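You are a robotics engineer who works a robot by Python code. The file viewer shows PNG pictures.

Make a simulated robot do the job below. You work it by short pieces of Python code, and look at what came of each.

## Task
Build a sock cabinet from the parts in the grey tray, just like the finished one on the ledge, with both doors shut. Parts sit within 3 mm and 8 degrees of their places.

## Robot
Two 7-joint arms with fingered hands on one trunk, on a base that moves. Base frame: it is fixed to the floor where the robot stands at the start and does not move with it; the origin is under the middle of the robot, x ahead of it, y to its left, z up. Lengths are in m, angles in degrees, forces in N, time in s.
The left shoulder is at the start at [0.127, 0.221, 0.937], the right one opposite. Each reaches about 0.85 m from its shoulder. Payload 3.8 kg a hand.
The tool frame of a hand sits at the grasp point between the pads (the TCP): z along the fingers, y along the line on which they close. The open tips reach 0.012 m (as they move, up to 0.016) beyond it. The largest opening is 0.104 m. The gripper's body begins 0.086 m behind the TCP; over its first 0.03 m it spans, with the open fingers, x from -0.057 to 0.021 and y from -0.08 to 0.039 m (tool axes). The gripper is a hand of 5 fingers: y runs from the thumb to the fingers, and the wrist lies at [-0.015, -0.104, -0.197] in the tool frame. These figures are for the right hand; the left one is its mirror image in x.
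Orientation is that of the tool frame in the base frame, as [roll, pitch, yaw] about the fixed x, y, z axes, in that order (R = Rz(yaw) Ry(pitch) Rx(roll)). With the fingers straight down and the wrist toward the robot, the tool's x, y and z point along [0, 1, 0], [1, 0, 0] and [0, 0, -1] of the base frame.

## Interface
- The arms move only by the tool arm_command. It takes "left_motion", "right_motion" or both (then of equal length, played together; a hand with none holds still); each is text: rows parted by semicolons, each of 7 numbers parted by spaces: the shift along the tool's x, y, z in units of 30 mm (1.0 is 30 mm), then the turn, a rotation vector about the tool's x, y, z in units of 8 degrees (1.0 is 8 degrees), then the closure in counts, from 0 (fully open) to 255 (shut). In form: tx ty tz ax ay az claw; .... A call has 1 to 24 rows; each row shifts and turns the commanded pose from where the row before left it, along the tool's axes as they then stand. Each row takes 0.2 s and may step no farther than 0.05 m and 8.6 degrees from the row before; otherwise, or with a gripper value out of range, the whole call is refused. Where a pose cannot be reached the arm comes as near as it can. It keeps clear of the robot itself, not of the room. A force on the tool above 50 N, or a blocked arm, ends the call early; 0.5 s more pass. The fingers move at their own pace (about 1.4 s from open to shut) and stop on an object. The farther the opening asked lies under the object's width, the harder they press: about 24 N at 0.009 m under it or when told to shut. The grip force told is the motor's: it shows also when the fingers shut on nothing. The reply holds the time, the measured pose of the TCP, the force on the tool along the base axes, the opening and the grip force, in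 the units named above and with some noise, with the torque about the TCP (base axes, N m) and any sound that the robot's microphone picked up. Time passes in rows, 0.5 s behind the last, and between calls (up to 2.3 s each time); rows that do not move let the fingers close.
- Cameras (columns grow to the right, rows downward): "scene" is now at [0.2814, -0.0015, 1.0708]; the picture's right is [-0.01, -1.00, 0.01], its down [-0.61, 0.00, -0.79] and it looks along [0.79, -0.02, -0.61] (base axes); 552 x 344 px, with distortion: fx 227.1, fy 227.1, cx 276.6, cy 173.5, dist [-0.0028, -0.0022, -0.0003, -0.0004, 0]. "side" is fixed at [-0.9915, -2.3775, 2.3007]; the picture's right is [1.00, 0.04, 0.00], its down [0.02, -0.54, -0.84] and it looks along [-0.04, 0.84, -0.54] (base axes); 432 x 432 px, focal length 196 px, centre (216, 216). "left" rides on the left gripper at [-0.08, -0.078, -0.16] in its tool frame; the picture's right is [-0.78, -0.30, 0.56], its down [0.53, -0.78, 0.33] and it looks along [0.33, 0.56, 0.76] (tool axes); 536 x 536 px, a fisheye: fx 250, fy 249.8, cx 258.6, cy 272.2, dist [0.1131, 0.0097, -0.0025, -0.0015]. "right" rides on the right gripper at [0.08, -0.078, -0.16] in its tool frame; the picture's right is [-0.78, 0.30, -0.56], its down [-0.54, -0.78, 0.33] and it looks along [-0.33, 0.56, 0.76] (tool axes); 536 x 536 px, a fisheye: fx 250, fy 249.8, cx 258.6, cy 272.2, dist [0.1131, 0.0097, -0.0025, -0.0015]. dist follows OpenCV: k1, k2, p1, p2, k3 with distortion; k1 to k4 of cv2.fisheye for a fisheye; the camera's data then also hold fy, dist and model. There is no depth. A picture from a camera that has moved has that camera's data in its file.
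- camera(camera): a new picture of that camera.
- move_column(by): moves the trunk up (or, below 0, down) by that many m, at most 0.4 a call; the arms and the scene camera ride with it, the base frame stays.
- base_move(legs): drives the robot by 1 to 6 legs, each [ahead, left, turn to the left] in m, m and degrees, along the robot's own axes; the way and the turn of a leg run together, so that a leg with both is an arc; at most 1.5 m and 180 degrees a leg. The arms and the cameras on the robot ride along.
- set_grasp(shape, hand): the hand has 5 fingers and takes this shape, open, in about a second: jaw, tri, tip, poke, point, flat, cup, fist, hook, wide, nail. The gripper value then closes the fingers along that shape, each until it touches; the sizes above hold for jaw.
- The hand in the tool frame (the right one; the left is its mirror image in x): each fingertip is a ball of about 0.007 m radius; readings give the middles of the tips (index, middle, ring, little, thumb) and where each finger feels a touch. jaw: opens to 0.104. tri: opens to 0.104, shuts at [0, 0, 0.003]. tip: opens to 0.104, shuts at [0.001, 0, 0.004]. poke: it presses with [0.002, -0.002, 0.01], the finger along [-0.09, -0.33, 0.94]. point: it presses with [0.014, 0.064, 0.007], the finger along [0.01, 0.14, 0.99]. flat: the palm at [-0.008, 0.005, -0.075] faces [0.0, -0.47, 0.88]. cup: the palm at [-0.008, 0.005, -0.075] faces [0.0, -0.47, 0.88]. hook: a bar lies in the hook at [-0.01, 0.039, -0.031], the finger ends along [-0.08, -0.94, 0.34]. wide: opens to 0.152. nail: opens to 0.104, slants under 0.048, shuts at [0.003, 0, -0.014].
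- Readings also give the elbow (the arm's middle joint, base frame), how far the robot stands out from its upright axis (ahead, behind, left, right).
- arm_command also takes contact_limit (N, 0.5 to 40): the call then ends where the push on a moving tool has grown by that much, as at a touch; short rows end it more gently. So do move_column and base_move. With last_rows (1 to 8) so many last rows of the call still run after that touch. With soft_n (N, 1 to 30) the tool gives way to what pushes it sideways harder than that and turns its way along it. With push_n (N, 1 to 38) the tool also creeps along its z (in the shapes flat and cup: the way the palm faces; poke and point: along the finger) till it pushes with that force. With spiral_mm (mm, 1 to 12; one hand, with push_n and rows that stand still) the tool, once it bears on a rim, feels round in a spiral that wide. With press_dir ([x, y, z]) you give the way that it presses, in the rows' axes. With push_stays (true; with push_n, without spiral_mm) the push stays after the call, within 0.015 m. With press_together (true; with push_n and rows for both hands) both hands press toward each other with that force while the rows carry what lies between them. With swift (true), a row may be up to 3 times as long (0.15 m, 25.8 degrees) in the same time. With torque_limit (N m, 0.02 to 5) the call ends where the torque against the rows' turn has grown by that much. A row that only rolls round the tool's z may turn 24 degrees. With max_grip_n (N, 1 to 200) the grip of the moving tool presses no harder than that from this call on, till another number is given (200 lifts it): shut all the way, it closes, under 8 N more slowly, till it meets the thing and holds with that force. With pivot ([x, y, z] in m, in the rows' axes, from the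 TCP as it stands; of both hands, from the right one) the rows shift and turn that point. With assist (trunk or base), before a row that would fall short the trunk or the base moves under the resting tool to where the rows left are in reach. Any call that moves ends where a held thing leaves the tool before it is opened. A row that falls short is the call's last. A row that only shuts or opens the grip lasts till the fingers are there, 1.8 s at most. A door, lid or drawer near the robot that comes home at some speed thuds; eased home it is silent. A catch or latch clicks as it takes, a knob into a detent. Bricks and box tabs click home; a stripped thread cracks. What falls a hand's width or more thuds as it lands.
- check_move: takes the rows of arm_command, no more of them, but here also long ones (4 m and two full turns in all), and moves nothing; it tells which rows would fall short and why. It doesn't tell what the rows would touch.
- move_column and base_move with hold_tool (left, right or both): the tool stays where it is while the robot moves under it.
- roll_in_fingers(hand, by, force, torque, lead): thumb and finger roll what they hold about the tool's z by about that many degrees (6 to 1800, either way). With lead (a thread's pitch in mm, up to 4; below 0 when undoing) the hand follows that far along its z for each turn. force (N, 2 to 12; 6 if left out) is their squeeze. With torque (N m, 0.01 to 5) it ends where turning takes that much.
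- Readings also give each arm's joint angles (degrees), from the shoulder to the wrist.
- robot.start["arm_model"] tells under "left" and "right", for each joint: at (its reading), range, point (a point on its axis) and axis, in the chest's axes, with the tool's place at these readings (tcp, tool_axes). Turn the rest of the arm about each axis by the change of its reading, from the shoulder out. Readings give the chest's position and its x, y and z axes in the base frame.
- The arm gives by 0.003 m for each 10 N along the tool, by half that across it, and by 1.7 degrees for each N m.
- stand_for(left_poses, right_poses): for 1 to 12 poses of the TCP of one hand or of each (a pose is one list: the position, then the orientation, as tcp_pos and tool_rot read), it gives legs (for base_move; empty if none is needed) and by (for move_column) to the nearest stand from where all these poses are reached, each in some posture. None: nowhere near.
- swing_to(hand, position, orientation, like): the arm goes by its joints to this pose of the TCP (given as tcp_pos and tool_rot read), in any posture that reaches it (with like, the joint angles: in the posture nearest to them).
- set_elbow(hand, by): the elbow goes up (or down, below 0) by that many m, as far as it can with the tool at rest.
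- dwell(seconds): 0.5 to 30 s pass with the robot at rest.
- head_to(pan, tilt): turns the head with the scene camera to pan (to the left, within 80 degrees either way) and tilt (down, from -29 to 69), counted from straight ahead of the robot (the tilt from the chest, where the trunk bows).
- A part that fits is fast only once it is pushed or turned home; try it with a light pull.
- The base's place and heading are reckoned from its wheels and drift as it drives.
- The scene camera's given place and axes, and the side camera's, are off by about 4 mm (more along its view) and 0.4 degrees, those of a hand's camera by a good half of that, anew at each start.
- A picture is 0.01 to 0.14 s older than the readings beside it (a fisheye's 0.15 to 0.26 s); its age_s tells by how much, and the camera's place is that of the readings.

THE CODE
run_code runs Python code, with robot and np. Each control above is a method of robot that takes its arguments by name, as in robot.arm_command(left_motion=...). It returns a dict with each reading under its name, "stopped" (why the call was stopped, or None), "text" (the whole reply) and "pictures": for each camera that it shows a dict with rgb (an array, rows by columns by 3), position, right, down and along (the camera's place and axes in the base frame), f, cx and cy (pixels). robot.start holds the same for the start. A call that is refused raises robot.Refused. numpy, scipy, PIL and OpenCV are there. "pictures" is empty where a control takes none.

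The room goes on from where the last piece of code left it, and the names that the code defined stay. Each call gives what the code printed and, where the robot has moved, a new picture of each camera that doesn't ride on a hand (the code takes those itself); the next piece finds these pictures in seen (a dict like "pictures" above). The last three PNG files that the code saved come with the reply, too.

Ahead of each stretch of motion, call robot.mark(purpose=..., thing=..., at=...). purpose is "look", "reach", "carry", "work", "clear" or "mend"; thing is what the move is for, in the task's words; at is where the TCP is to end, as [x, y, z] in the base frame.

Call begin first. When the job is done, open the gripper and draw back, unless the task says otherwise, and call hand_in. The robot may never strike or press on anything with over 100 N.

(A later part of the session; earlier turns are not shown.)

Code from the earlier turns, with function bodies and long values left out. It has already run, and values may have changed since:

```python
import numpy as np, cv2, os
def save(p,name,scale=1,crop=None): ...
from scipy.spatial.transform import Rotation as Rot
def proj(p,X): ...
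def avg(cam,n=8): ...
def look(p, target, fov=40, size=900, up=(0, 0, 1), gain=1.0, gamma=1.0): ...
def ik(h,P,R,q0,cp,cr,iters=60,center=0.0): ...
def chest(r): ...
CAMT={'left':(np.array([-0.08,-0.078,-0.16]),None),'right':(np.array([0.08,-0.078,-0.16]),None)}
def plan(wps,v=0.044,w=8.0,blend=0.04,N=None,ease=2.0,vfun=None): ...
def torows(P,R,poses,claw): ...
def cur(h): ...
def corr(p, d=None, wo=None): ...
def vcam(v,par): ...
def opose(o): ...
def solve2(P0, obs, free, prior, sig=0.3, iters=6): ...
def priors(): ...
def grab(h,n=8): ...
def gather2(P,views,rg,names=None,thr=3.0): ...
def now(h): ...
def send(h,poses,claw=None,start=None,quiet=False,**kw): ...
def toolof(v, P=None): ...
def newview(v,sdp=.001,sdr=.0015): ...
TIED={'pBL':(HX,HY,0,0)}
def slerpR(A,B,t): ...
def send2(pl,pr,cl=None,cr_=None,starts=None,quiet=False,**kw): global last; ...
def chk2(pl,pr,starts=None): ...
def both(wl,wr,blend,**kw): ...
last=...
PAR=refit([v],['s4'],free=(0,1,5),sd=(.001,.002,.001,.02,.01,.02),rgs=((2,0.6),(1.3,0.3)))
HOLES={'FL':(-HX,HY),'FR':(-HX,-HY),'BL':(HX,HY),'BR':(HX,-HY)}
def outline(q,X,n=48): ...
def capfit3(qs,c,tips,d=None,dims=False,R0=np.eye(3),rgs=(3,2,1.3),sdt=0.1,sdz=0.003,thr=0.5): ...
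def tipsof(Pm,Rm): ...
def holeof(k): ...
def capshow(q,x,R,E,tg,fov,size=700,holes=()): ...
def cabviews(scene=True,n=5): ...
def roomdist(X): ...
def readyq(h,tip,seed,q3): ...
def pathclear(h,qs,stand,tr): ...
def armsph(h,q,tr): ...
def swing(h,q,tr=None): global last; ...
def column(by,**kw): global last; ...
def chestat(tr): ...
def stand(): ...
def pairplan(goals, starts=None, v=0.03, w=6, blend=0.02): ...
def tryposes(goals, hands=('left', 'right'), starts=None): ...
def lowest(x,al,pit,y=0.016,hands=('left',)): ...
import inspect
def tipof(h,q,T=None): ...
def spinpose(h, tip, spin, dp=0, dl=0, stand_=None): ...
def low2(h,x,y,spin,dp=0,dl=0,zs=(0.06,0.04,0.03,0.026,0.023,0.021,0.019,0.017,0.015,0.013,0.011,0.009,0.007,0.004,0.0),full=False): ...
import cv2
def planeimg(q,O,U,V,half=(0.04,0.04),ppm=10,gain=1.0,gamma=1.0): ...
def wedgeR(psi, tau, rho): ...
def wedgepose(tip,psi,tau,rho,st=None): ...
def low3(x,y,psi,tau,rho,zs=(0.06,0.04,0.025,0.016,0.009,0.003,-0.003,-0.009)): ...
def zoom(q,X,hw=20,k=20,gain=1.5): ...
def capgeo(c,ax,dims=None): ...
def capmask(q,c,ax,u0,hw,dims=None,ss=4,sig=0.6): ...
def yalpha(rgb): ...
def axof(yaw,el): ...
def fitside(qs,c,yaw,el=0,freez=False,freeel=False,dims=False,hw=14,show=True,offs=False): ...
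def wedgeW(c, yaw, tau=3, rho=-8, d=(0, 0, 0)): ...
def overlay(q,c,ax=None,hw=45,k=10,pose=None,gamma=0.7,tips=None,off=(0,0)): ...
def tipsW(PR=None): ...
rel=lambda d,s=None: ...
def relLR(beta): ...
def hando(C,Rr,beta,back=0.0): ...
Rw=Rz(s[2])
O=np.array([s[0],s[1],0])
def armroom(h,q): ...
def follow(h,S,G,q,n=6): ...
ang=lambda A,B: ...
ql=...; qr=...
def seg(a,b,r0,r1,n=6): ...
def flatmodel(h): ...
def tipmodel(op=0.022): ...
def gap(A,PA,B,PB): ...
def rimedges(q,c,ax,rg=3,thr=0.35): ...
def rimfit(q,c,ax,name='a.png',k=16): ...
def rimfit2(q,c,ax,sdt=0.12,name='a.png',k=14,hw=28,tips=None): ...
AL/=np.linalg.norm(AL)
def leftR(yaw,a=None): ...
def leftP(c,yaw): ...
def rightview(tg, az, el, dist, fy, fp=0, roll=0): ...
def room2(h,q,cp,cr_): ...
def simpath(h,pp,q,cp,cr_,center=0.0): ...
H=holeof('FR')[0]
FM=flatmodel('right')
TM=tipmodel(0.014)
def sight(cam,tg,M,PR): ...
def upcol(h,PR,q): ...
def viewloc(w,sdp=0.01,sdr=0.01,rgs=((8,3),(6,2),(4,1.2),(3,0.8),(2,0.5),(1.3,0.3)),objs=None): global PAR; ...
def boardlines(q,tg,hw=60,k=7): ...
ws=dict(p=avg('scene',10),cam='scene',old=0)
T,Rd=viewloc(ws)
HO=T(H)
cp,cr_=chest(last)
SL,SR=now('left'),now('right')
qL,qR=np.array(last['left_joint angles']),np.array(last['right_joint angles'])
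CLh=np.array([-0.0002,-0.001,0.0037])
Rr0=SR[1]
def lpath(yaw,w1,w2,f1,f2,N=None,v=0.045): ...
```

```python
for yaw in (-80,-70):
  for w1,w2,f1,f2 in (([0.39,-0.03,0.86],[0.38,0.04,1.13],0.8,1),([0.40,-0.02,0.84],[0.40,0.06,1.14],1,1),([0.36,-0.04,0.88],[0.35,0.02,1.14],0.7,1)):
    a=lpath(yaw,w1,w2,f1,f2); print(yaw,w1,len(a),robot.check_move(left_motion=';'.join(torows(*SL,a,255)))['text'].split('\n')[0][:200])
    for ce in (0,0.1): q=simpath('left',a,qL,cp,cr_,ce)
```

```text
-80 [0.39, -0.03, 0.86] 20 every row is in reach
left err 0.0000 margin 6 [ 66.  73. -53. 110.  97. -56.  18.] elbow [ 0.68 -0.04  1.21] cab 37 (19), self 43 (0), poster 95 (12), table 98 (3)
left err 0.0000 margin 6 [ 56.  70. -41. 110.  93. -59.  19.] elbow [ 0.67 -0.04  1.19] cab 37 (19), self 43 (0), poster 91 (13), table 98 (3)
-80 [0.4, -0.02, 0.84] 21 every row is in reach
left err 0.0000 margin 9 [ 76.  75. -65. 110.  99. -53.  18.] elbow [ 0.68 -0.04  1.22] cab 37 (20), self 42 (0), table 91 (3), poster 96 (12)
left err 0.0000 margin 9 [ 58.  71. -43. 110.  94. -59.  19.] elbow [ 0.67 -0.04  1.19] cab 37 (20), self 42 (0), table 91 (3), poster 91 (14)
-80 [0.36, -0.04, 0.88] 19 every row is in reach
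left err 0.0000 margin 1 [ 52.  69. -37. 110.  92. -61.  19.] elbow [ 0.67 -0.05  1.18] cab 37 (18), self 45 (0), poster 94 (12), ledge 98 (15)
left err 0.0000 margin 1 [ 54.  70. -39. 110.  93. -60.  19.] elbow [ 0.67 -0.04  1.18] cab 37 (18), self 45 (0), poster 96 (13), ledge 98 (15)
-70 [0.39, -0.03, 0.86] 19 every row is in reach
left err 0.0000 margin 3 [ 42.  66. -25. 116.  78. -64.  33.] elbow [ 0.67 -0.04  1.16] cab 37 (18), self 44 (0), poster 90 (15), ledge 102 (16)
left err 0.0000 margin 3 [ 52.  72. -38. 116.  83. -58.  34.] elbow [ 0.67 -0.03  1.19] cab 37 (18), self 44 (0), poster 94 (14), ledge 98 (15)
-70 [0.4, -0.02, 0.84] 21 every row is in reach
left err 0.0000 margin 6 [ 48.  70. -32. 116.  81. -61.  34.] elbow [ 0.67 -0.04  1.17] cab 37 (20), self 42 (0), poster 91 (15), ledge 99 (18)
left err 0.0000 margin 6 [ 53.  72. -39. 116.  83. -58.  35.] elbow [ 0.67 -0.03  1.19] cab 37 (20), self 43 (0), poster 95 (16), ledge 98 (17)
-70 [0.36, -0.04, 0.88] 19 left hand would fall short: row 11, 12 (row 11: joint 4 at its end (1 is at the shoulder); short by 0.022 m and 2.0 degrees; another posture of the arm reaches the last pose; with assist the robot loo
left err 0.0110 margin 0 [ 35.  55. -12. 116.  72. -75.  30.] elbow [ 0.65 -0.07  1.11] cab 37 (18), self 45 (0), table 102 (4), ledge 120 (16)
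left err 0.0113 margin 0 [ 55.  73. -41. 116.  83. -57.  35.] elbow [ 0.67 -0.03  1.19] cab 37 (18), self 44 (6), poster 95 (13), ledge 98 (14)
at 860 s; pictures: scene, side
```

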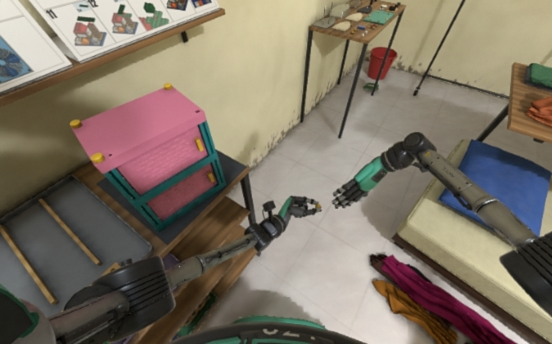

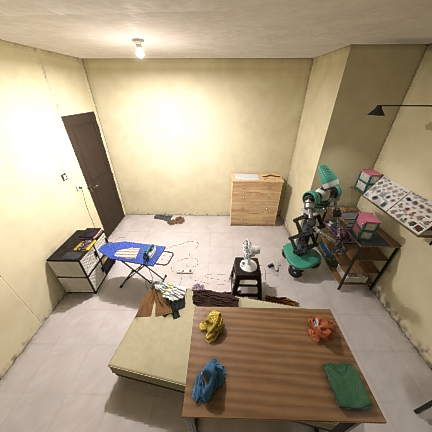

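```python
YAW=-80; L2=leftP(HO+[0,0,0.035],YAW); Lw=(O+Rw@[0.42,0.055,1.135],L2[1])
cam=HO+0.225*axof(-181,11); R2=(cam-Rr0@CAMT['right'][0],Rr0); print(((R2[0]-O)@Rw).round(3),((SR[0]-O)@Rw).round(3))
Rm1=(O+Rw@[0.50,-0.19,1.0],Rr0)
pl,pr=both([SL,(O+Rw@[0.41,-0.02,0.84],slerpR(SL[1],L2[1],0.95)),Lw],[SR,Rm1],0.08,v=0.042,w=7)
pl2,pr2=both([Lw,(L2[0]+Rw@[-0.01,-0.03,0.025],L2[1]),L2],[Rm1,(R2[0]+Rw@[0.0,-0.12,0],Rr0),R2],0.05,v=(0.035),w=7,ease=2.5)
print(len(pl),len(pl2)); print([gap(TM,x,FM,y)[0] for x,y in zip(pl+pl2,pr+pr2)])
q=qL; out=[]
for P,R in pl+pl2:
    q,e,m,_=ik('left',P,R,q,cp,cr_,iters=25); d,pts=room2('left',q,cp,cr_); out.append((round(d['cab']*1000),round(m)))
print(out,q.round()); simpath('right',pr+pr2,qR,cp,cr_); print(chk2(pl+pl2,pr+pr2,(SL,SR)))
```

```text
[0.412 0.195 1.032] [ 0.575 -0.18   0.795]
18 14
[np.float64(47.6), np.float64(54.5), np.float64(62.7), np.float64(71.2), np.float64(79.9), np.float64(87.5), np.float64(92.7), np.float64(96.9), np.float64(100.4), np.float64(104.6), np.float64(110.9), np.float64(120.0), np.float64(130.8), np.float64(144.6), np.float64(162.2), np.float64(182.6), np.float64(202.2), np.float64(210.9), np.float64(206.2), np.float64(196.0), np.float64(182.5), np.float64(169.2), np.float64(156.6), np.float64(145.7), np.float64(136.7), np.float64(129.7), np.float64(124.6), np.float64(118.7), np.float64(110.5), np.float64(99.6), np.float64(90.3), np.float64(86.5)]
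[(110, 32), (101, 37), (95, 42), (91, 46), (84, 51), (74, 55), (65, 51), (56, 45), (49, 39), (42, 33), (35, 26), (37, 21), (51, 17), (72, 15), (82, 13), (87, 13), (102, 14), (109, 14), (105, 15), (98, 15), (88, 17), (79, 18), (72, 20), (67, 21), (65, 23), (62, 25), (60, 27), (57, 29), (52, 31), (46, 32), (40, 33), (37, 34)] [ 78.  75. -67. 110. 100. -52.  18.]
right err 0.0000 margin 27 [  59.    6.  -63.   99. -118.   77.   74.] elbow [ 0.13 -0.53  1.09] self 35 (31), cab 51 (31), table 164 (31), ledge 291 (31)
every row is in reach
at 860 s; pictures: scene, side
```

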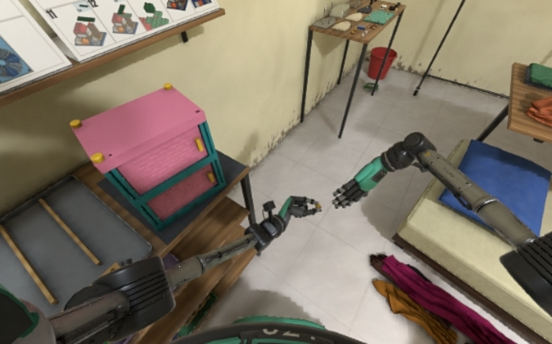

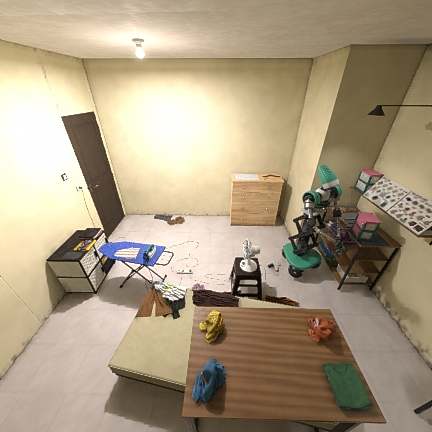

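```python
def swivelroom(pp,q):
    out=[]
    for P,R in pp:
        q,e,m,pts=ik('left',P,R,q,cp,cr_,iters=25); s_,el,wr=pts[1],pts[3],pts[5]; u=(wr-s_)/np.linalg.norm(wr-s_); g=[]
        for a in (-30,-15,0,15,30):
            e2=s_+Rot.from_rotvec(u*np.radians(a)).apply(el-s_); X=np.linspace(e2,wr,8); g.append((roomdist(X)['cab']-np.array([0.065,0.05,0.04,0.035,0.032,0.032,0.035,0.045])).min())
        out.append((round(min(g)*1000),round(m)))
    return out
for w1,w2 in (([0.41,-0.02,0.84],[0.42,0.055,1.135]),([0.39,-0.02,0.84],[0.405,0.055,1.135]),([0.385,0.0,0.84],[0.405,0.06,1.135])):
    Lw=(O+Rw@w2,L2[1]); a=plan([SL,(O+Rw@w1,slerpR(SL[1],L2[1],0.95)),Lw],blend=0.08,v=0.042,w=7); print(swivelroom(a,qL))
```

```text
[(77, 32), (60, 37), (48, 42), (40, 46), (29, 51), (20, 55), (11, 51), (6, 45), (4, 39), (18, 33), (29, 26), (37, 21), (47, 17), (54, 15), (55, 13), (58, 13), (62, 14), (62, 14)]
[(77, 32), (61, 37), (51, 42), (44, 47), (35, 51), (27, 55), (21, 49), (15, 43), (10, 36), (21, 29), (35, 22), (47, 17), (57, 14), (62, 11), (64, 10), (64, 10), (63, 10), (62, 11)]
[(76, 32), (61, 38), (51, 43), (43, 48), (35, 53), (28, 54), (21, 48), (15, 41), (13, 35), (24, 28), (37, 21), (53, 16), (61, 13), (68, 10), (67, 9), (69, 9), (68, 10), (68, 11)]
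at 860 s; pictures: none, as the robot has not moved
```

```python
pl,pr=both([SL,(O+Rw@w1,slerpR(SL[1],L2[1],0.95)),Lw],[SR,Rm1],0.08,v=0.04,w=6.5)
t=chk2(pl,pr,(SL,SR)); print(len(pl),t)
if t.startswith('every'):
    robot.mark(purpose='mend',thing='last cap, to the front right hole',at=[float(a) for a in Lw[0]])
    send2(pl,pr,cl=255,cr_=0,starts=(SL,SR),max_grip_n=2.5)
    PL=corr(grab('left',12),PAR['left']); Pl,Rl=cur('left'); tl=np.array(last['left_fingertips'])[[0,4]]
    save(overlay(PL,Pl+Rl@CLh,Rl@AL,hw=28,k=14,pose=(Pl,Rl),tips=tl),'a.png'); save(PL['rgb'],'b.png')
```

```text
19 every row is in reach
t=865.3 stopped=None
L pos [0.4413, -0.4938, 1.1338] rot [173.7, 23.1, 7.5] F [-0.2, 0.0, -0.8] T [0.01, -0.02, -0.01] w 0.0099 gf 2.3 q [78.0, 64.1, -62.4, 133.0, 75.6, -60.4, 57.0] elbow [0.6789, -0.0874, 1.2147]
R pos [0.2715, -0.7031, 0.9982] rot [-136.0, 37.9, -142.5] F [-0.6, -0.3, 0.5] T [0.02, -0.01, 0.01] w 0.0961 gf 0.0 q [42.5, 55.6, -35.5, 100.8, -82.7, 81.0, 25.8] elbow [-0.1264, -0.5432, 1.115]
left_touch: [[0.0002, 0.0079, 0.0049], -, -, -, [-0.0002, -0.0092, 0.003]]
left joints allow a turn about the tool's z of: [210.0, -160.0]
right joints allow a turn about the tool's z of: [320.0, -120.0]
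stops so far: 2
   left err mm [ 1.9  0.4 -1.2] deg [-0.08  0.13 -0.03]
   right err mm [-0.3 -0.5 -1.8] deg [-0.06 -0.2  -0.08]
at 865 s; pictures: scene, side, a.png, b.png
```

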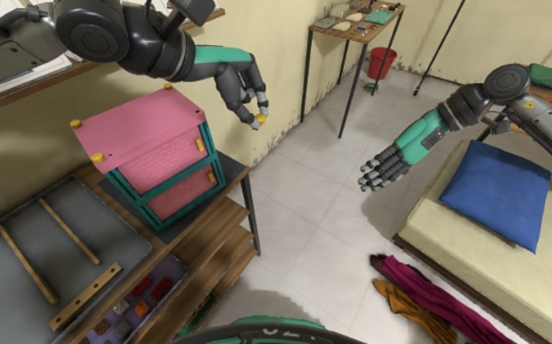

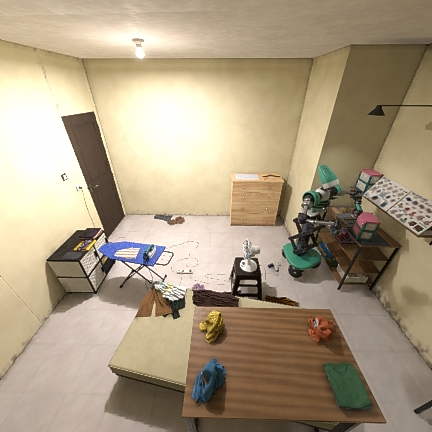

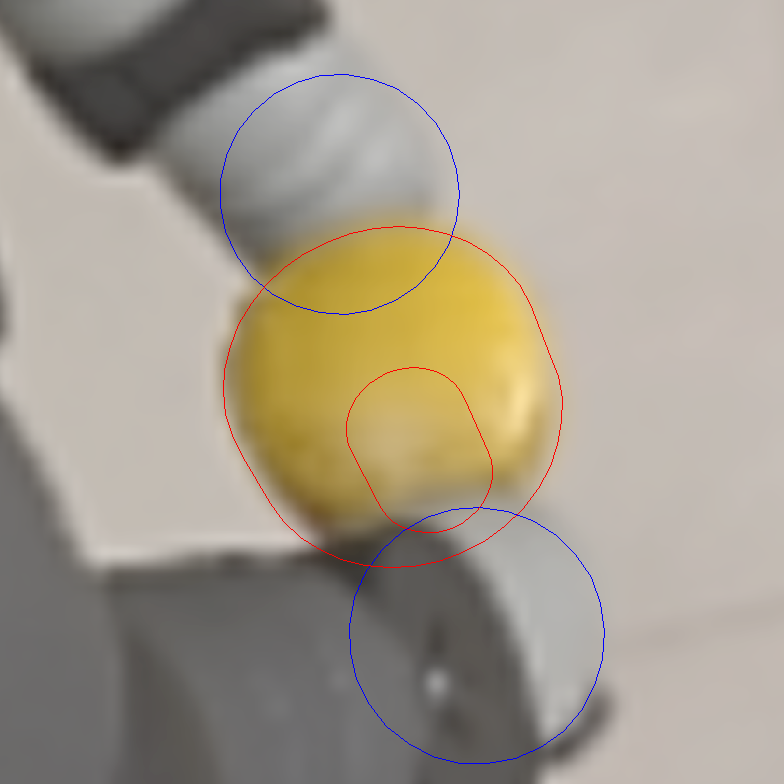

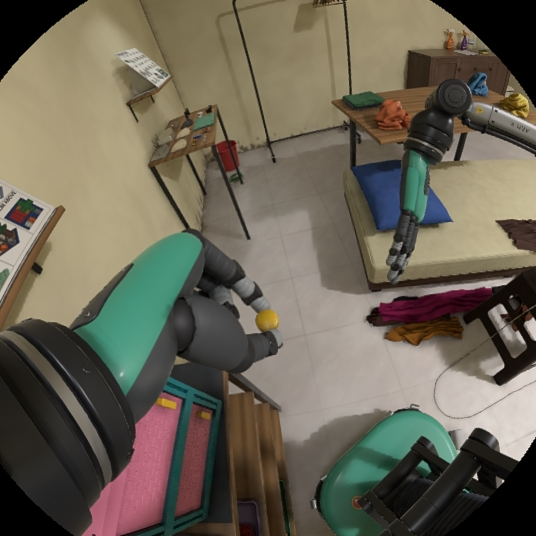

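```python
PR_=corr(grab('right',16),PAR['right']); c=Pl+Rl@CLh; v=PR_['position']-c; print(np.linalg.norm(v),np.degrees(np.arctan2(v[1],v[0])),np.degrees(np.arcsin(v[2]/np.linalg.norm(v))),proj(PR_,c[None]))
save(overlay(PR_,c,Rl@AL,hw=24,k=16,pose=(Pl,Rl),tips=tl),'a.png')
sc=corr(avg('scene',16),PAR['scene']); save(overlay(sc,c,Rl@AL,hw=16,k=24,pose=(Pl,Rl),tips=tl),'b.png')
```

```text
0.43437641379480324 -141.33241062732543 -6.025669693775747 [[420.7325 349.8373]]
at 865 s; pictures: a.png, b.png
```

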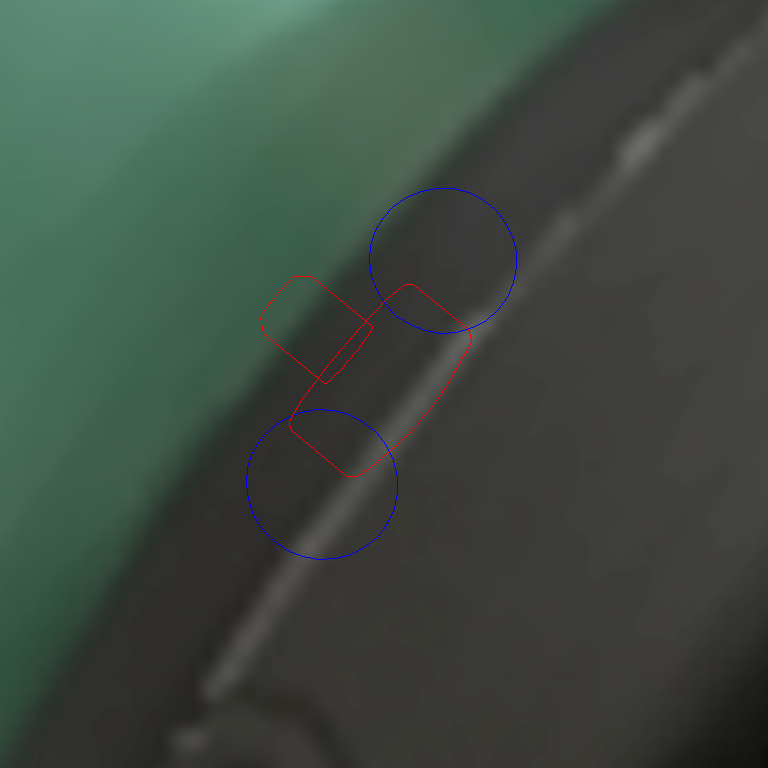

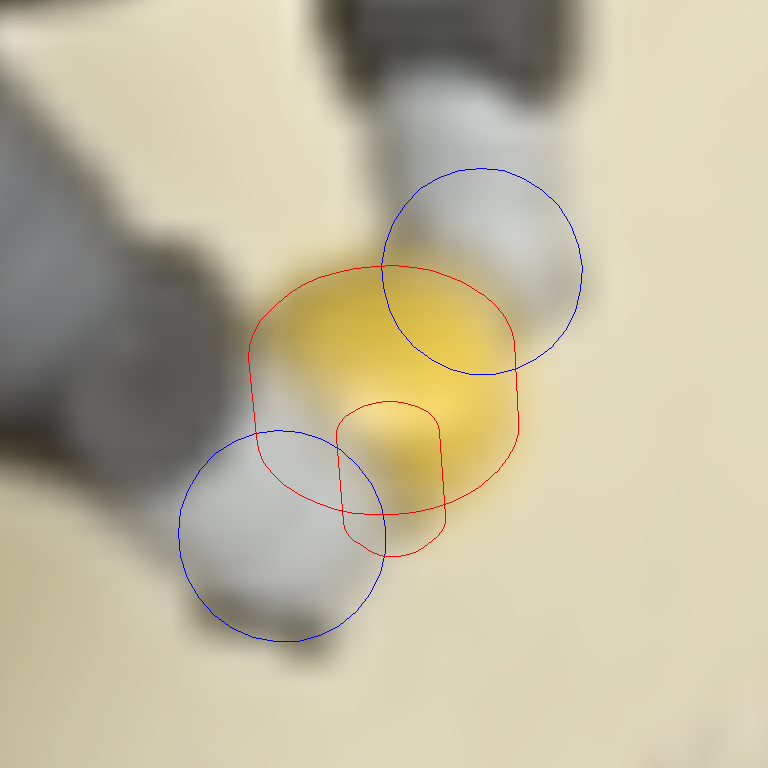

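```python
SL,SR=now('left'),now('right'); qL,qR=np.array(last['left_joint angles']),np.array(last['right_joint angles']); cp,cr_=chest(last)
L2=leftP(HO+[0,0,0.026],YAW)
pl2,pr2=both([SL,(L2[0]+Rw@[-0.008,-0.022,0.025],L2[1]),L2],[SR,(R2[0]+Rw@[0.0,-0.12,0],Rr0),R2],0.04,v=0.036,w=7,ease=3.0)
simpath('left',pl2,qL,cp,cr_); simpath('right',pr2,qR,cp,cr_); print(len(pl2),min(gap(TM,x,FM,y)[0] for x,y in zip(pl2,pr2)))
t=chk2(pl2,pr2,(SL,SR)); print(t)
if t.startswith('every'):
    robot.mark(purpose='mend',thing='last cap, to the front right hole',at=[float(a) for a in L2[0]])
    send2(pl2,pr2,cl=255,cr_=0,starts=(SL,SR),max_grip_n=2.5)
    vs=cabviews(scene=False,n=12); save(vs[0]['p']['rgb'],'a.png'); save(vs[1]['p']['rgb'],'b.png')
```

```text
left err 0.0000 margin 11 [ 71.  75. -61. 110.  98. -52.  18.] elbow [ 0.68 -0.03  1.21] cab 28 (13), ledge 104 (1), poster 112 (0), model 125 (13)
right err 0.0000 margin 27 [  60.    6.  -63.   99. -117.   77.   74.] elbow [ 0.13 -0.53  1.09] self 35 (13), cab 51 (13), table 164 (13), ledge 291 (13)
14 86.4
every row is in reach
t=868.7 stopped=None
L pos [0.6148, -0.4954, 1.1025] rot [173.7, 23.1, 7.5] F [0.1, 0.5, 0.4] T [-0.01, -0.01, 0.03] w 0.0099 gf 2.3 q [71.0, 74.7, -60.4, 110.5, 98.0, -52.7, 17.8] elbow [0.6767, -0.0348, 1.214]
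R pos [0.5599, -0.4315, 1.0349] rot [-136.0, 37.8, -142.5] F [-0.4, -0.2, 0.3] T [-0.03, 0.01, 0.0] w 0.0961 gf 0.1 q [59.9, 5.6, -62.7, 99.4, -117.4, 76.7, 74.0] elbow [0.1293, -0.5283, 1.0894]
left_touch: [[-0.0008, 0.0083, 0.0054], -, -, -, [-0.0015, -0.0096, 0.0027]]
left joints allow a turn about the tool's z of: [160.0, -180.0]
right joints allow a turn about the tool's z of: [100.0, -200.0]
stops so far: 2
   left err mm [-0.7  0.   0.5] deg [-0.08  0.13 -0.03]
   right err mm [0.2 0.2 3.1] deg [-0.12 -0.12 -0.08]
at 869 s; pictures: scene, side, a.png, b.png
```

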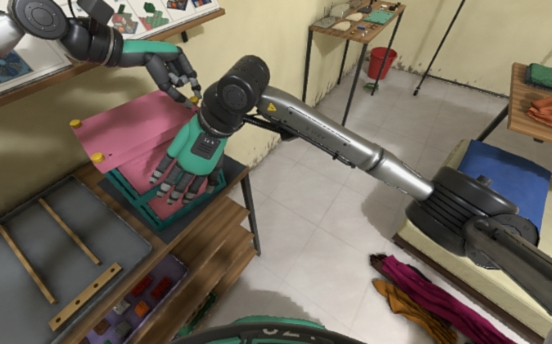

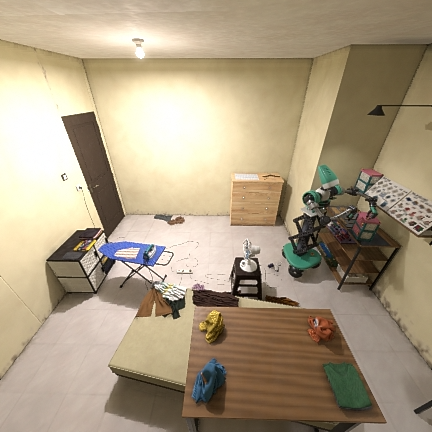

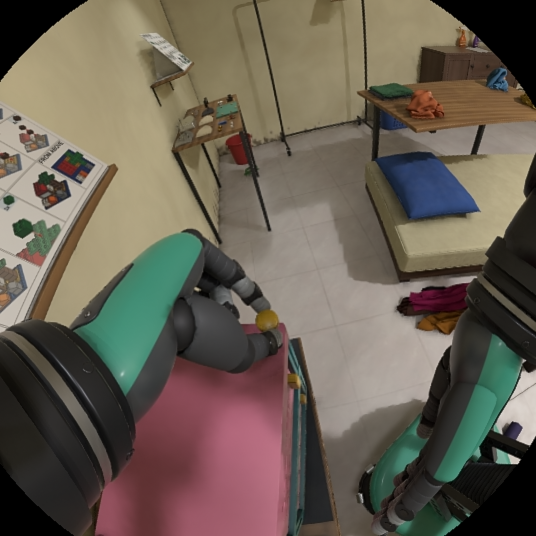

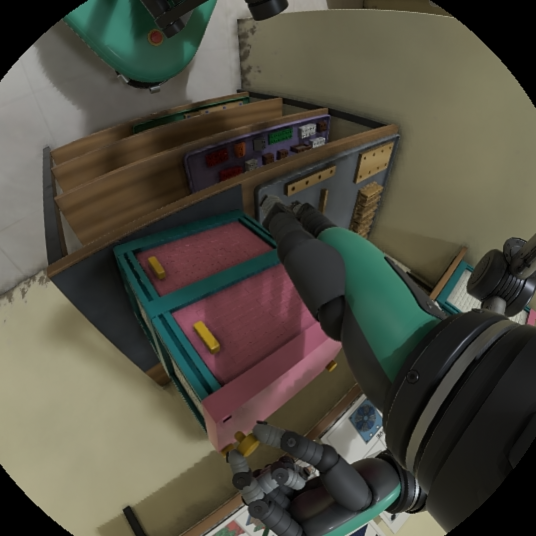

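```python
def locate(vs):
    global TL,RdL,TR_,ql,qr
    out=[]
    for w in vs:
        # start from the drift that the head camera found
        q0=corr(w['p'],PAR[w['cam']]); w['p0']=w['p']; p=dict(w['p'])
        p['position']=Rd.T@(np.array(p['position'])-HO)+H
        for k in('right','down','along'): p[k]=Rd.T@np.array(p[k])
        w['p']=p; Tw,Rw_=viewloc(w,0.003,0.004,rgs=((5,1.5),(3,0.8),(2,0.5),(1.3,0.3))); out.append((Tw,Rw_)); print(w['cam'],'hole moved mm',((Tw(H)-H)*1000).round(1),np.degrees(Rot.from_matrix(Rw_).as_rotvec()).round(2))
    ql,qr=vcam(vs[0],PAR),vcam(vs[1],PAR)
locate(vs)
Pm,Rm=toolof(vs[0]); c=Pm+Rm@CLh; a=Rm@AL; print('cap',c,'axis',a,'tip-hole',((c+a*0.0129-H)*1000).round(1))
def both_show(c,a,name='a.png'):
    ims=[]
    for q,fov in ((ql,16),(qr,15)):
        V=look(q,(c+H)/2,fov,720,gain=1.4,gamma=0.8); im=V['rgb']
        for G in capgeo(c,a):
            for u in outline(V,G,50)[0]: cv2.circle(im,tuple((u*16).astype(int)),18,(255,0,0),-1,cv2.LINE_AA,4)
        X=np.array([[i,j,0] for i,j in((1,1),(1,-1),(-1,-1),(-1,1))])*0.0043@holeof('FR')[1].T+H; cv2.polylines(im,[(proj(V,X)*16).astype(np.int32)],True,(0,200,255),1,cv2.LINE_AA,4)
        ct,Rt=opose(PAR['top']); hx,hy,hz=PAR['half'][:3]; X=np.array([[-hx,-hy+0.06,hz],[-hx,-hy,hz],[-hx+0.06,-hy,hz]])@Rt.T+ct
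        for u in proj(V,np.vstack([np.linspace(X[0],X[1],40),np.linspace(X[1],X[2],40)])): cv2.circle(im,tuple((u*16).astype(int)),14,(0,255,255),-1,cv2.LINE_AA,4)
        ims.append(im)
    save(np.hstack(ims),name)
both_show(c,a)
```

```text
sd [0.4 0.8 1.1 3.7 1.6 1.4] [('mid', 4, 0.36), ('uFR', 7, 0.15), ('d1', 28, 0.19), ('top', 44, 0.18)]
left hole moved mm [ 0.4 -0.8 -1.1] [-0.    0.2  -0.09]
sd [0.2 0.3 0.2 0.8 0.7 0.8] [('pBR', 25, 0.39), ('pFR', 113, 0.24), ('pFL', 54, 0.12), ('s1', 12, 0.82), ('d2', 65, 0.2), ('mid', 53, 0.28), ('uBR', 61, 0.55), ('uFR', 169, 0.25), ('s4', 23, 0.64), ('d1', 85, 0.31), ('top', 106, 0.19), ('base', 87, 0.4)]
right hole moved mm [-2.4  1.   1.5] [-0.18 -0.19  0.15]
cap [ 0.6141 -0.4902  1.1001] axis [ 0.0011 -0.0008 -1.    ] tip-hole [-1.2  0.8 14.7]
at 869 s; pictures: a.png
```

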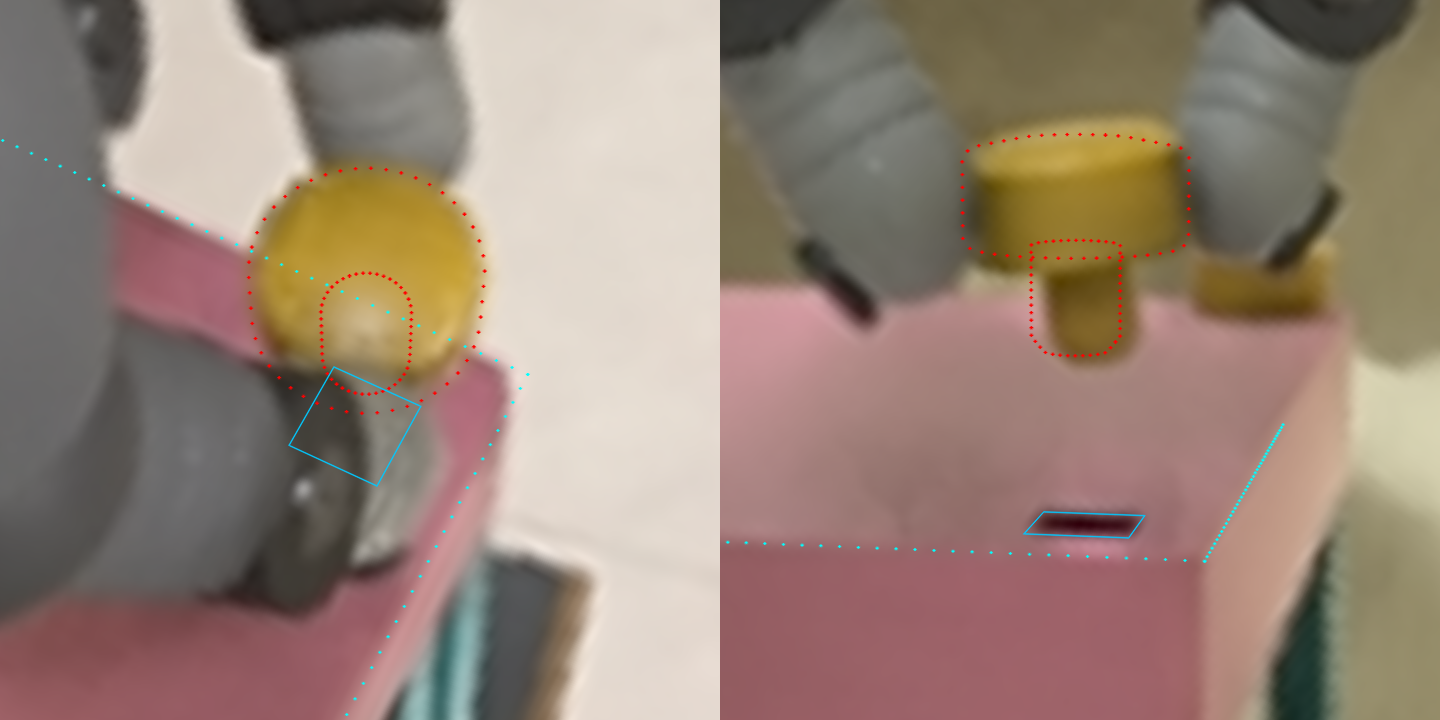

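```python
tips=tipsof(Pm,Rm)
for dims in (False,True):
    xcap,Rcap,E=capfit3([ql,qr],c+a*0.0043,tips,sdt=0.15,dims=dims); tip=xcap[:3]-Rcap[:,2]*xcap[7]
    print('cap',xcap[:3],'tilt',np.degrees(xcap[3:5]).round(1),'dims',(xcap[5:]*1000).round(1),'tip-hole',((tip-H)*1000).round(1),'in hand',(Rm.T@(xcap[:3]+Rcap[:,2]*0.0043-Pm)*1000).round(1),(Rm.T@-Rcap[:,2]).round(2),[[len(e) for e in ee] for ee in E])
tg=(xcap[:3]+H)/2
save(np.hstack([capshow(ql,xcap,Rcap,E[0],tg,16,holes=['FR']),capshow(qr,xcap,Rcap,E[1],tg,15,holes=['FR'])]),'a.png')
ct,Rt=opose(PAR['top']); hx,hy,hz=PAR['half'][:3]; print(PAR['half'],HOLES['FR'],ql['position'])
V=look(ql,H+[0,0.03,0],40,1000,gain=1.4,gamma=0.8); im=V['rgb'].copy()
for z,col in ((hz,(0,255,255)),(-hz,(255,255,0))):
    X=np.array([[-hx,-hy+0.15,z],[-hx,-hy,z],[-hx+0.06,-hy,z]])@Rt.T+ct
    for u in proj(V,np.vstack([np.linspace(X[0],X[1],50),np.linspace(X[1],X[2],20)])): cv2.circle(im,tuple((u*16).astype(int)),18,col,-1,cv2.LINE_AA,4)
save(im,'b.png')
```

```text
cap [ 0.6143 -0.4912  1.0949] tilt [-5.8 -0.9] dims [9.1 8.6 8.6 3.6] tip-hole [-0.8 -1.  13.8] in hand [ 0.3 -0.6  4.6] [0.39 0.   0.92] [[30, 0], [9, 23]]
cap [ 0.6146 -0.491   1.0952] tilt [-6.7 -4.3] dims [9.  9.3 9.1 3.8] tip-hole [-0.  -1.  13.7] in hand [ 0.2 -0.8  4.2] [0.44 0.03 0.9 ] [[28, 0], [17, 23]]
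[0.0754 0.1104 0.0107] (-0.064, -0.099) [ 0.5872 -0.3989  1.2756]
at 869 s; pictures: a.png, b.png
```

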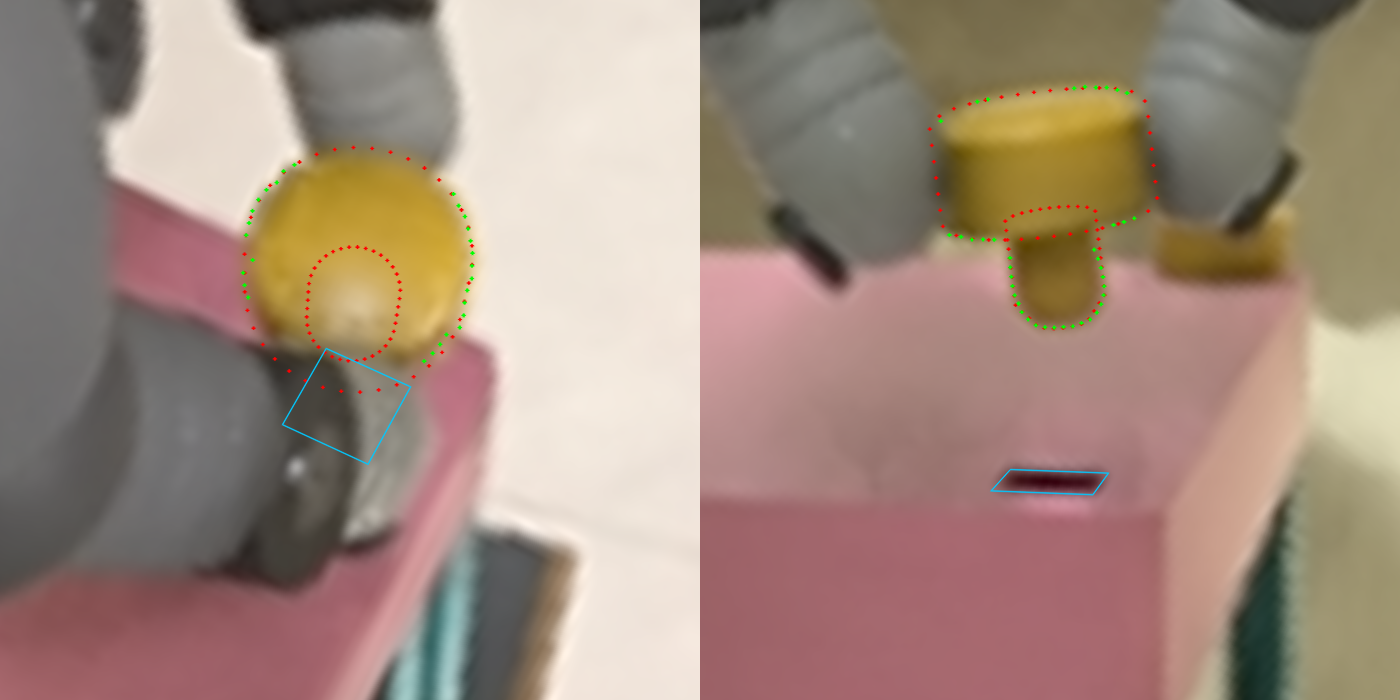

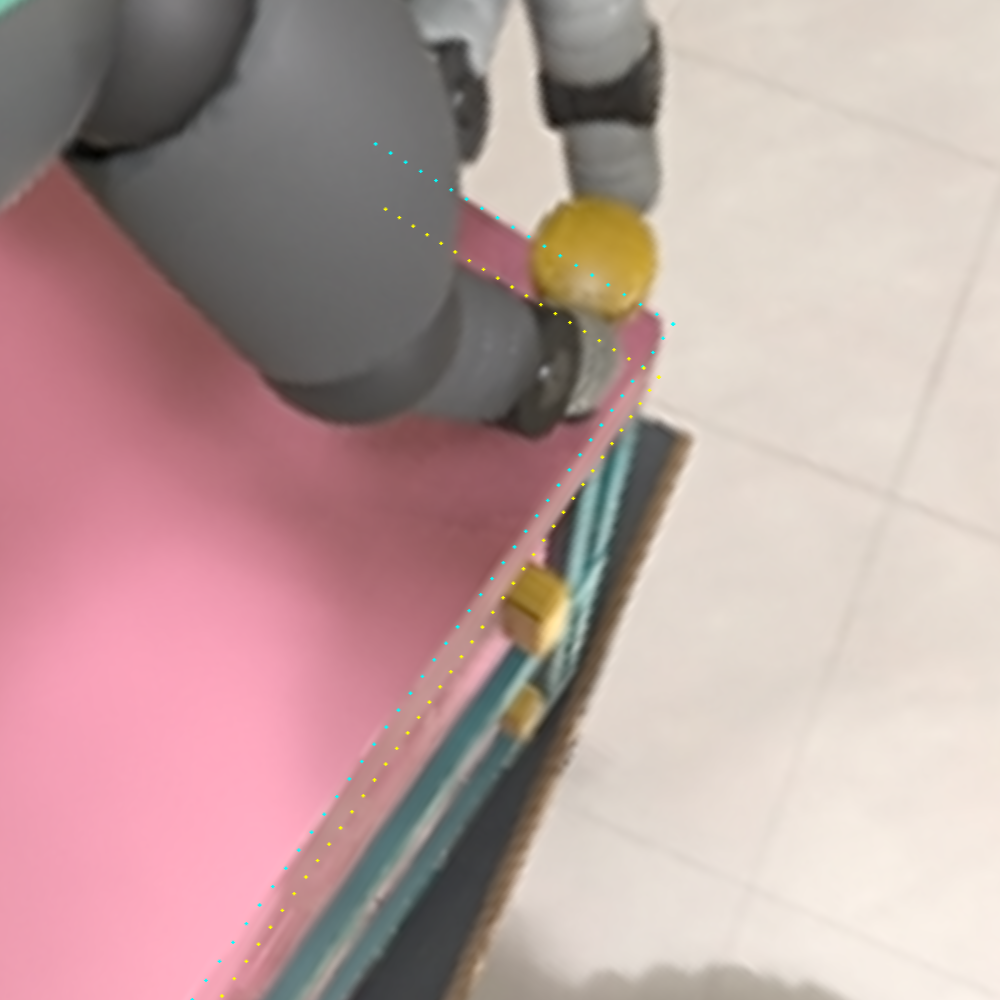

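```python
Ln=now('left'); ah=np.array([0.415,0.012,0.91]); ah/=np.linalg.norm(ah); tiph=np.array([0.00025,-0.0007,0.0044])+ah*0.0131
print('tip-hole',((Pm+Rm@tiph-H)*1000).round(1),Rm@ah)
a_w=Rm@ah; rv=np.cross(a_w,[0,0,-1.]); dR=Rot.from_rotvec(rv/np.linalg.norm(rv)*np.arcsin(np.linalg.norm(rv)))
d=H+[0,0,0.003]-(Pm+Rm@tiph); tip0=Ln[0]+Ln[1]@tiph; pp=[]
for fr,fz in ((0.25,0.1),(0.6,0.35),(0.9,0.65),(1,0.88),(1,1),(1,1)):
    R_=Rot.from_rotvec(dR.as_rotvec()*fr).as_matrix()@Ln[1]; pp.append((tip0+d*[fr,fr,fz]-R_@tiph,R_))
print(np.degrees(dR.as_rotvec()),d)
robot.mark(purpose='carry',thing='last cap, to the front right hole',at=[float(a) for a in pp[-1][0]])
send('left',pp,255,start=Ln,max_grip_n=2.5)
vs=cabviews(scene=False,n=12); locate(vs); Pm,Rm=toolof(vs[0]); tips=tipsof(Pm,Rm)
CAPD2=np.array([0.009,0.009,0.0089,0.0037])
def capnow(depth=0):
    global xcap,Rcap
    for dims in (False,True):
        xcap,Rcap,E=capfit3([ql,qr],Pm+Rm@(tiph-ah*0.0089),tips,d=CAPD2,sdt=0.08,dims=dims); tip=xcap[:3]-Rcap[:,2]*xcap[7]
        print('tilt',np.degrees(xcap[3:5]).round(1),'dims',(xcap[5:]*1000).round(1),'tip-hole',((tip-H)*1000).round(1),'head-hole',((xcap[:3]-H)*1000).round(1),[[len(e) for e in ee] for ee in E])
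    tg=(xcap[:3]+H)/2; save(np.hstack([capshow(ql,xcap,Rcap,E[0],tg,16,holes=['FR']),capshow(qr,xcap,Rcap,E[1],tg,15,holes=['FR'])]),'a.png')
capnow(); print('by hand',((Pm+Rm@tiph-H)*1000).round(1))
```

```text
tip-hole [-0.4 -0.9 13.8] [ 0.046  -0.1063 -0.9933]
[6.103  2.6439 0.    ] [ 0.0004  0.0009 -0.0108]
t=870.0 stopped=None
L pos [0.6171, -0.4949, 1.0925] rot [-179.2, 24.5, 10.4] F [-0.3, 0.1, 0.9] T [0.0, -0.01, 0.0] w 0.0099 gf 2.3 q [72.3, 70.6, -61.0, 105.5, 98.9, -59.7, 18.6] elbow [0.6788, -0.0545, 1.2064]
left_touch: [[-0.0007, 0.0081, 0.0047], -, -, -, [-0.0011, -0.0096, 0.0024]]
left joints allow a turn about the tool's z of: [110.0, -170.0]
stops so far: 2
  err mm [0.5 1.4 1.3] deg [ 0.04 -0.11 -0.01]
sd [0.4 0.6 0.9 2.7 1.7 1.2] [('pFL', 9, 0.4), ('uFL', 5, 0.25), ('d1', 28, 0.1), ('top', 51, 0.23)]
left hole moved mm [ 0.4  0.6 -1. ] [-0.01 -0.   -0.1 ]
sd [0.2 0.3 0.2 0.9 0.7 0.8] [('pBR', 33, 0.37), ('pFR', 113, 0.25), ('pFL', 50, 0.15), ('s1', 12, 0.87), ('d2', 73, 0.2), ('mid', 54, 0.26), ('uBR', 66, 0.48), ('uFR', 168, 0.27), ('s4', 23, 0.73), ('d1', 87, 0.31), ('top', 96, 0.2), ('base', 78, 0.42)]
right hole moved mm [-1.9  1.1  1.4] [-0.14 -0.2   0.25]
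tilt [-0.6 -3.2] dims [9.  9.  8.9 3.7] tip-hole [ 1.9 -0.2  4. ] head-hole [ 1.5 -0.1 12.9] [[29, 0], [24, 23]]
tilt [-0.3 -2.7] dims [8.9 9.3 9.  3.7] tip-hole [ 1.9 -0.2  3.9] head-hole [ 1.5 -0.1 12.9] [[29, 0], [25, 23]]
by hand [1.2 0.  3.7]
at 870 s; pictures: scene, side, a.png
```

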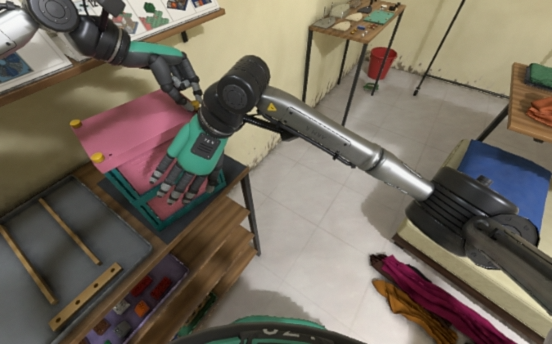

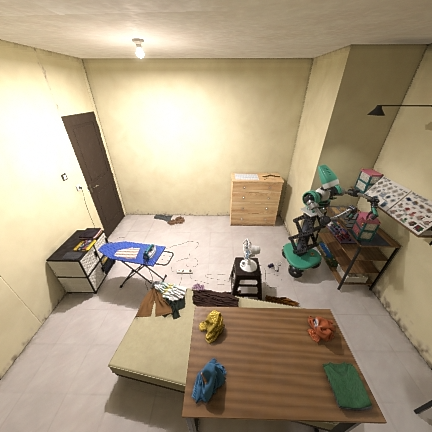

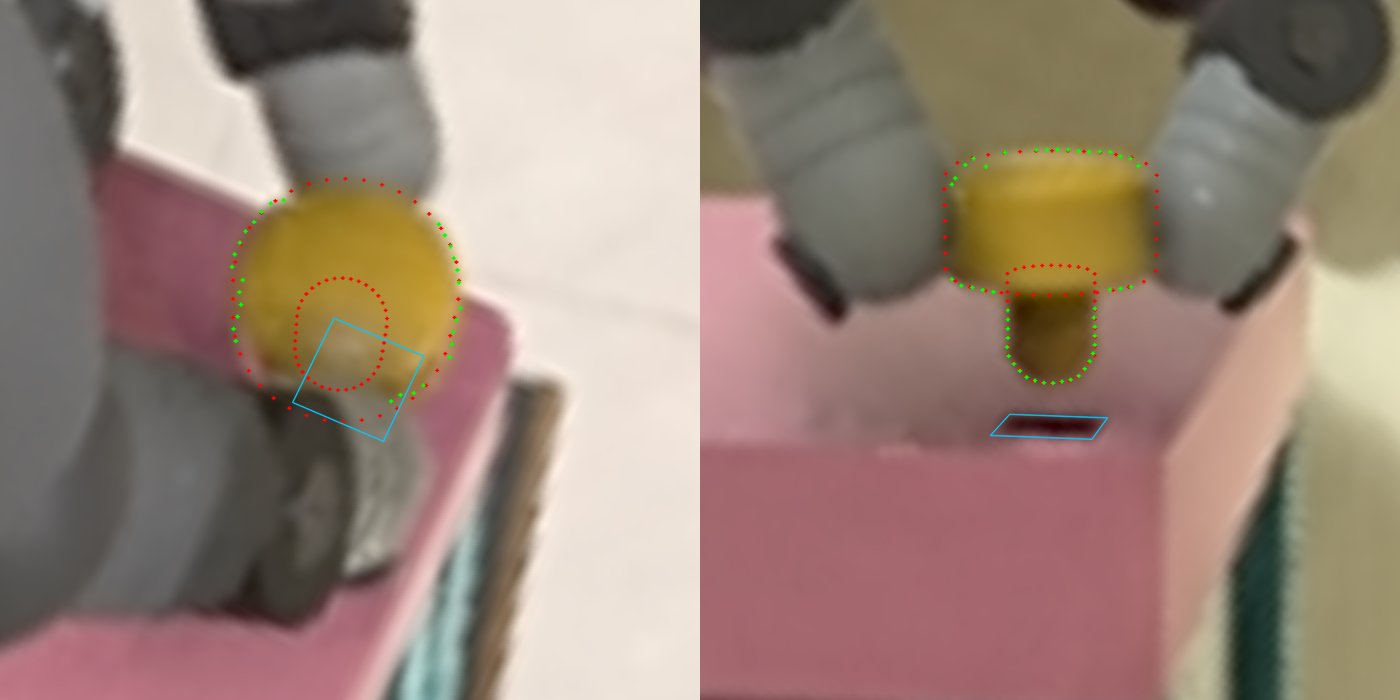

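```python
Ln=now('left'); d=np.array([-0.0013,0.0006,-0.0018])
pp=[(Ln[0]+d*f,Ln[1]) for f in ([0.6,0.6,0.3],[1,1,0.7],[1,1,1],[1,1,1])]
send('left',pp,255,start=Ln,max_grip_n=2.5,contact_limit=2.0)
vs=cabviews(scene=False,n=12); locate(vs); Pm,Rm=toolof(vs[0]); tips=tipsof(Pm,Rm); capnow(); print('by hand',((Pm+Rm@tiph-H)*1000).round(1))
```

```text
t=871.0 stopped=None
L pos [0.6158, -0.4949, 1.0893] rot [-179.2, 24.5, 10.4] F [-0.9, 0.5, -0.2] T [0.02, 0.0, 0.0] w 0.0099 gf 2.6 q [71.9, 70.7, -61.1, 105.9, 98.6, -59.2, 18.8] elbow [0.6789, -0.0551, 1.2093]
left_touch: [[-0.0017, 0.0082, 0.0046], -, -, -, [-0.0006, -0.0098, 0.0032]]
left joints allow a turn about the tool's z of: [110.0, -170.0]
stops so far: 2
  err mm [ 0.6  0.9 -0.4] deg [ 0.08 -0.15  0.02]
sd [0.4 0.7 1.1 3.5 1.9 1.3] [('pFL', 5, 0.47), ('mid', 6, 0.66), ('uFL', 8, 0.15), ('d1', 32, 0.47), ('top', 38, 0.27)]
left hole moved mm [ 1.   0.4 -1.7] [-0.02 -0.16 -0.  ]
sd [0.2 0.3 0.2 0.9 0.7 0.8] [('pBR', 34, 0.53), ('pFR', 119, 0.27), ('pFL', 53, 0.15), ('s1', 12, 0.85), ('d2', 74, 0.22), ('mid', 57, 0.28), ('uBR', 57, 0.55), ('uFR', 172, 0.27), ('s4', 23, 0.69), ('d1', 87, 0.32), ('top', 94, 0.22), ('base', 81, 0.41)]
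right hole moved mm [-2.   1.1  1.3] [-0.14 -0.2   0.21]
tilt [-0.9 -3.2] dims [9.  9.  8.9 3.7] tip-hole [-0.   0.2  1.1] head-hole [-0.5  0.3 10. ] [[29, 0], [19, 17]]
tilt [-0.8 -0.6] dims [ 9.1  9.7 10.1  3.6] tip-hole [-0.5  0.1 -0.4] head-hole [-0.6  0.3  9.7] [[29, 0], [18, 17]]
by hand [-0.7  0.2  1.2]
at 871 s; pictures: scene, side, a.png
```

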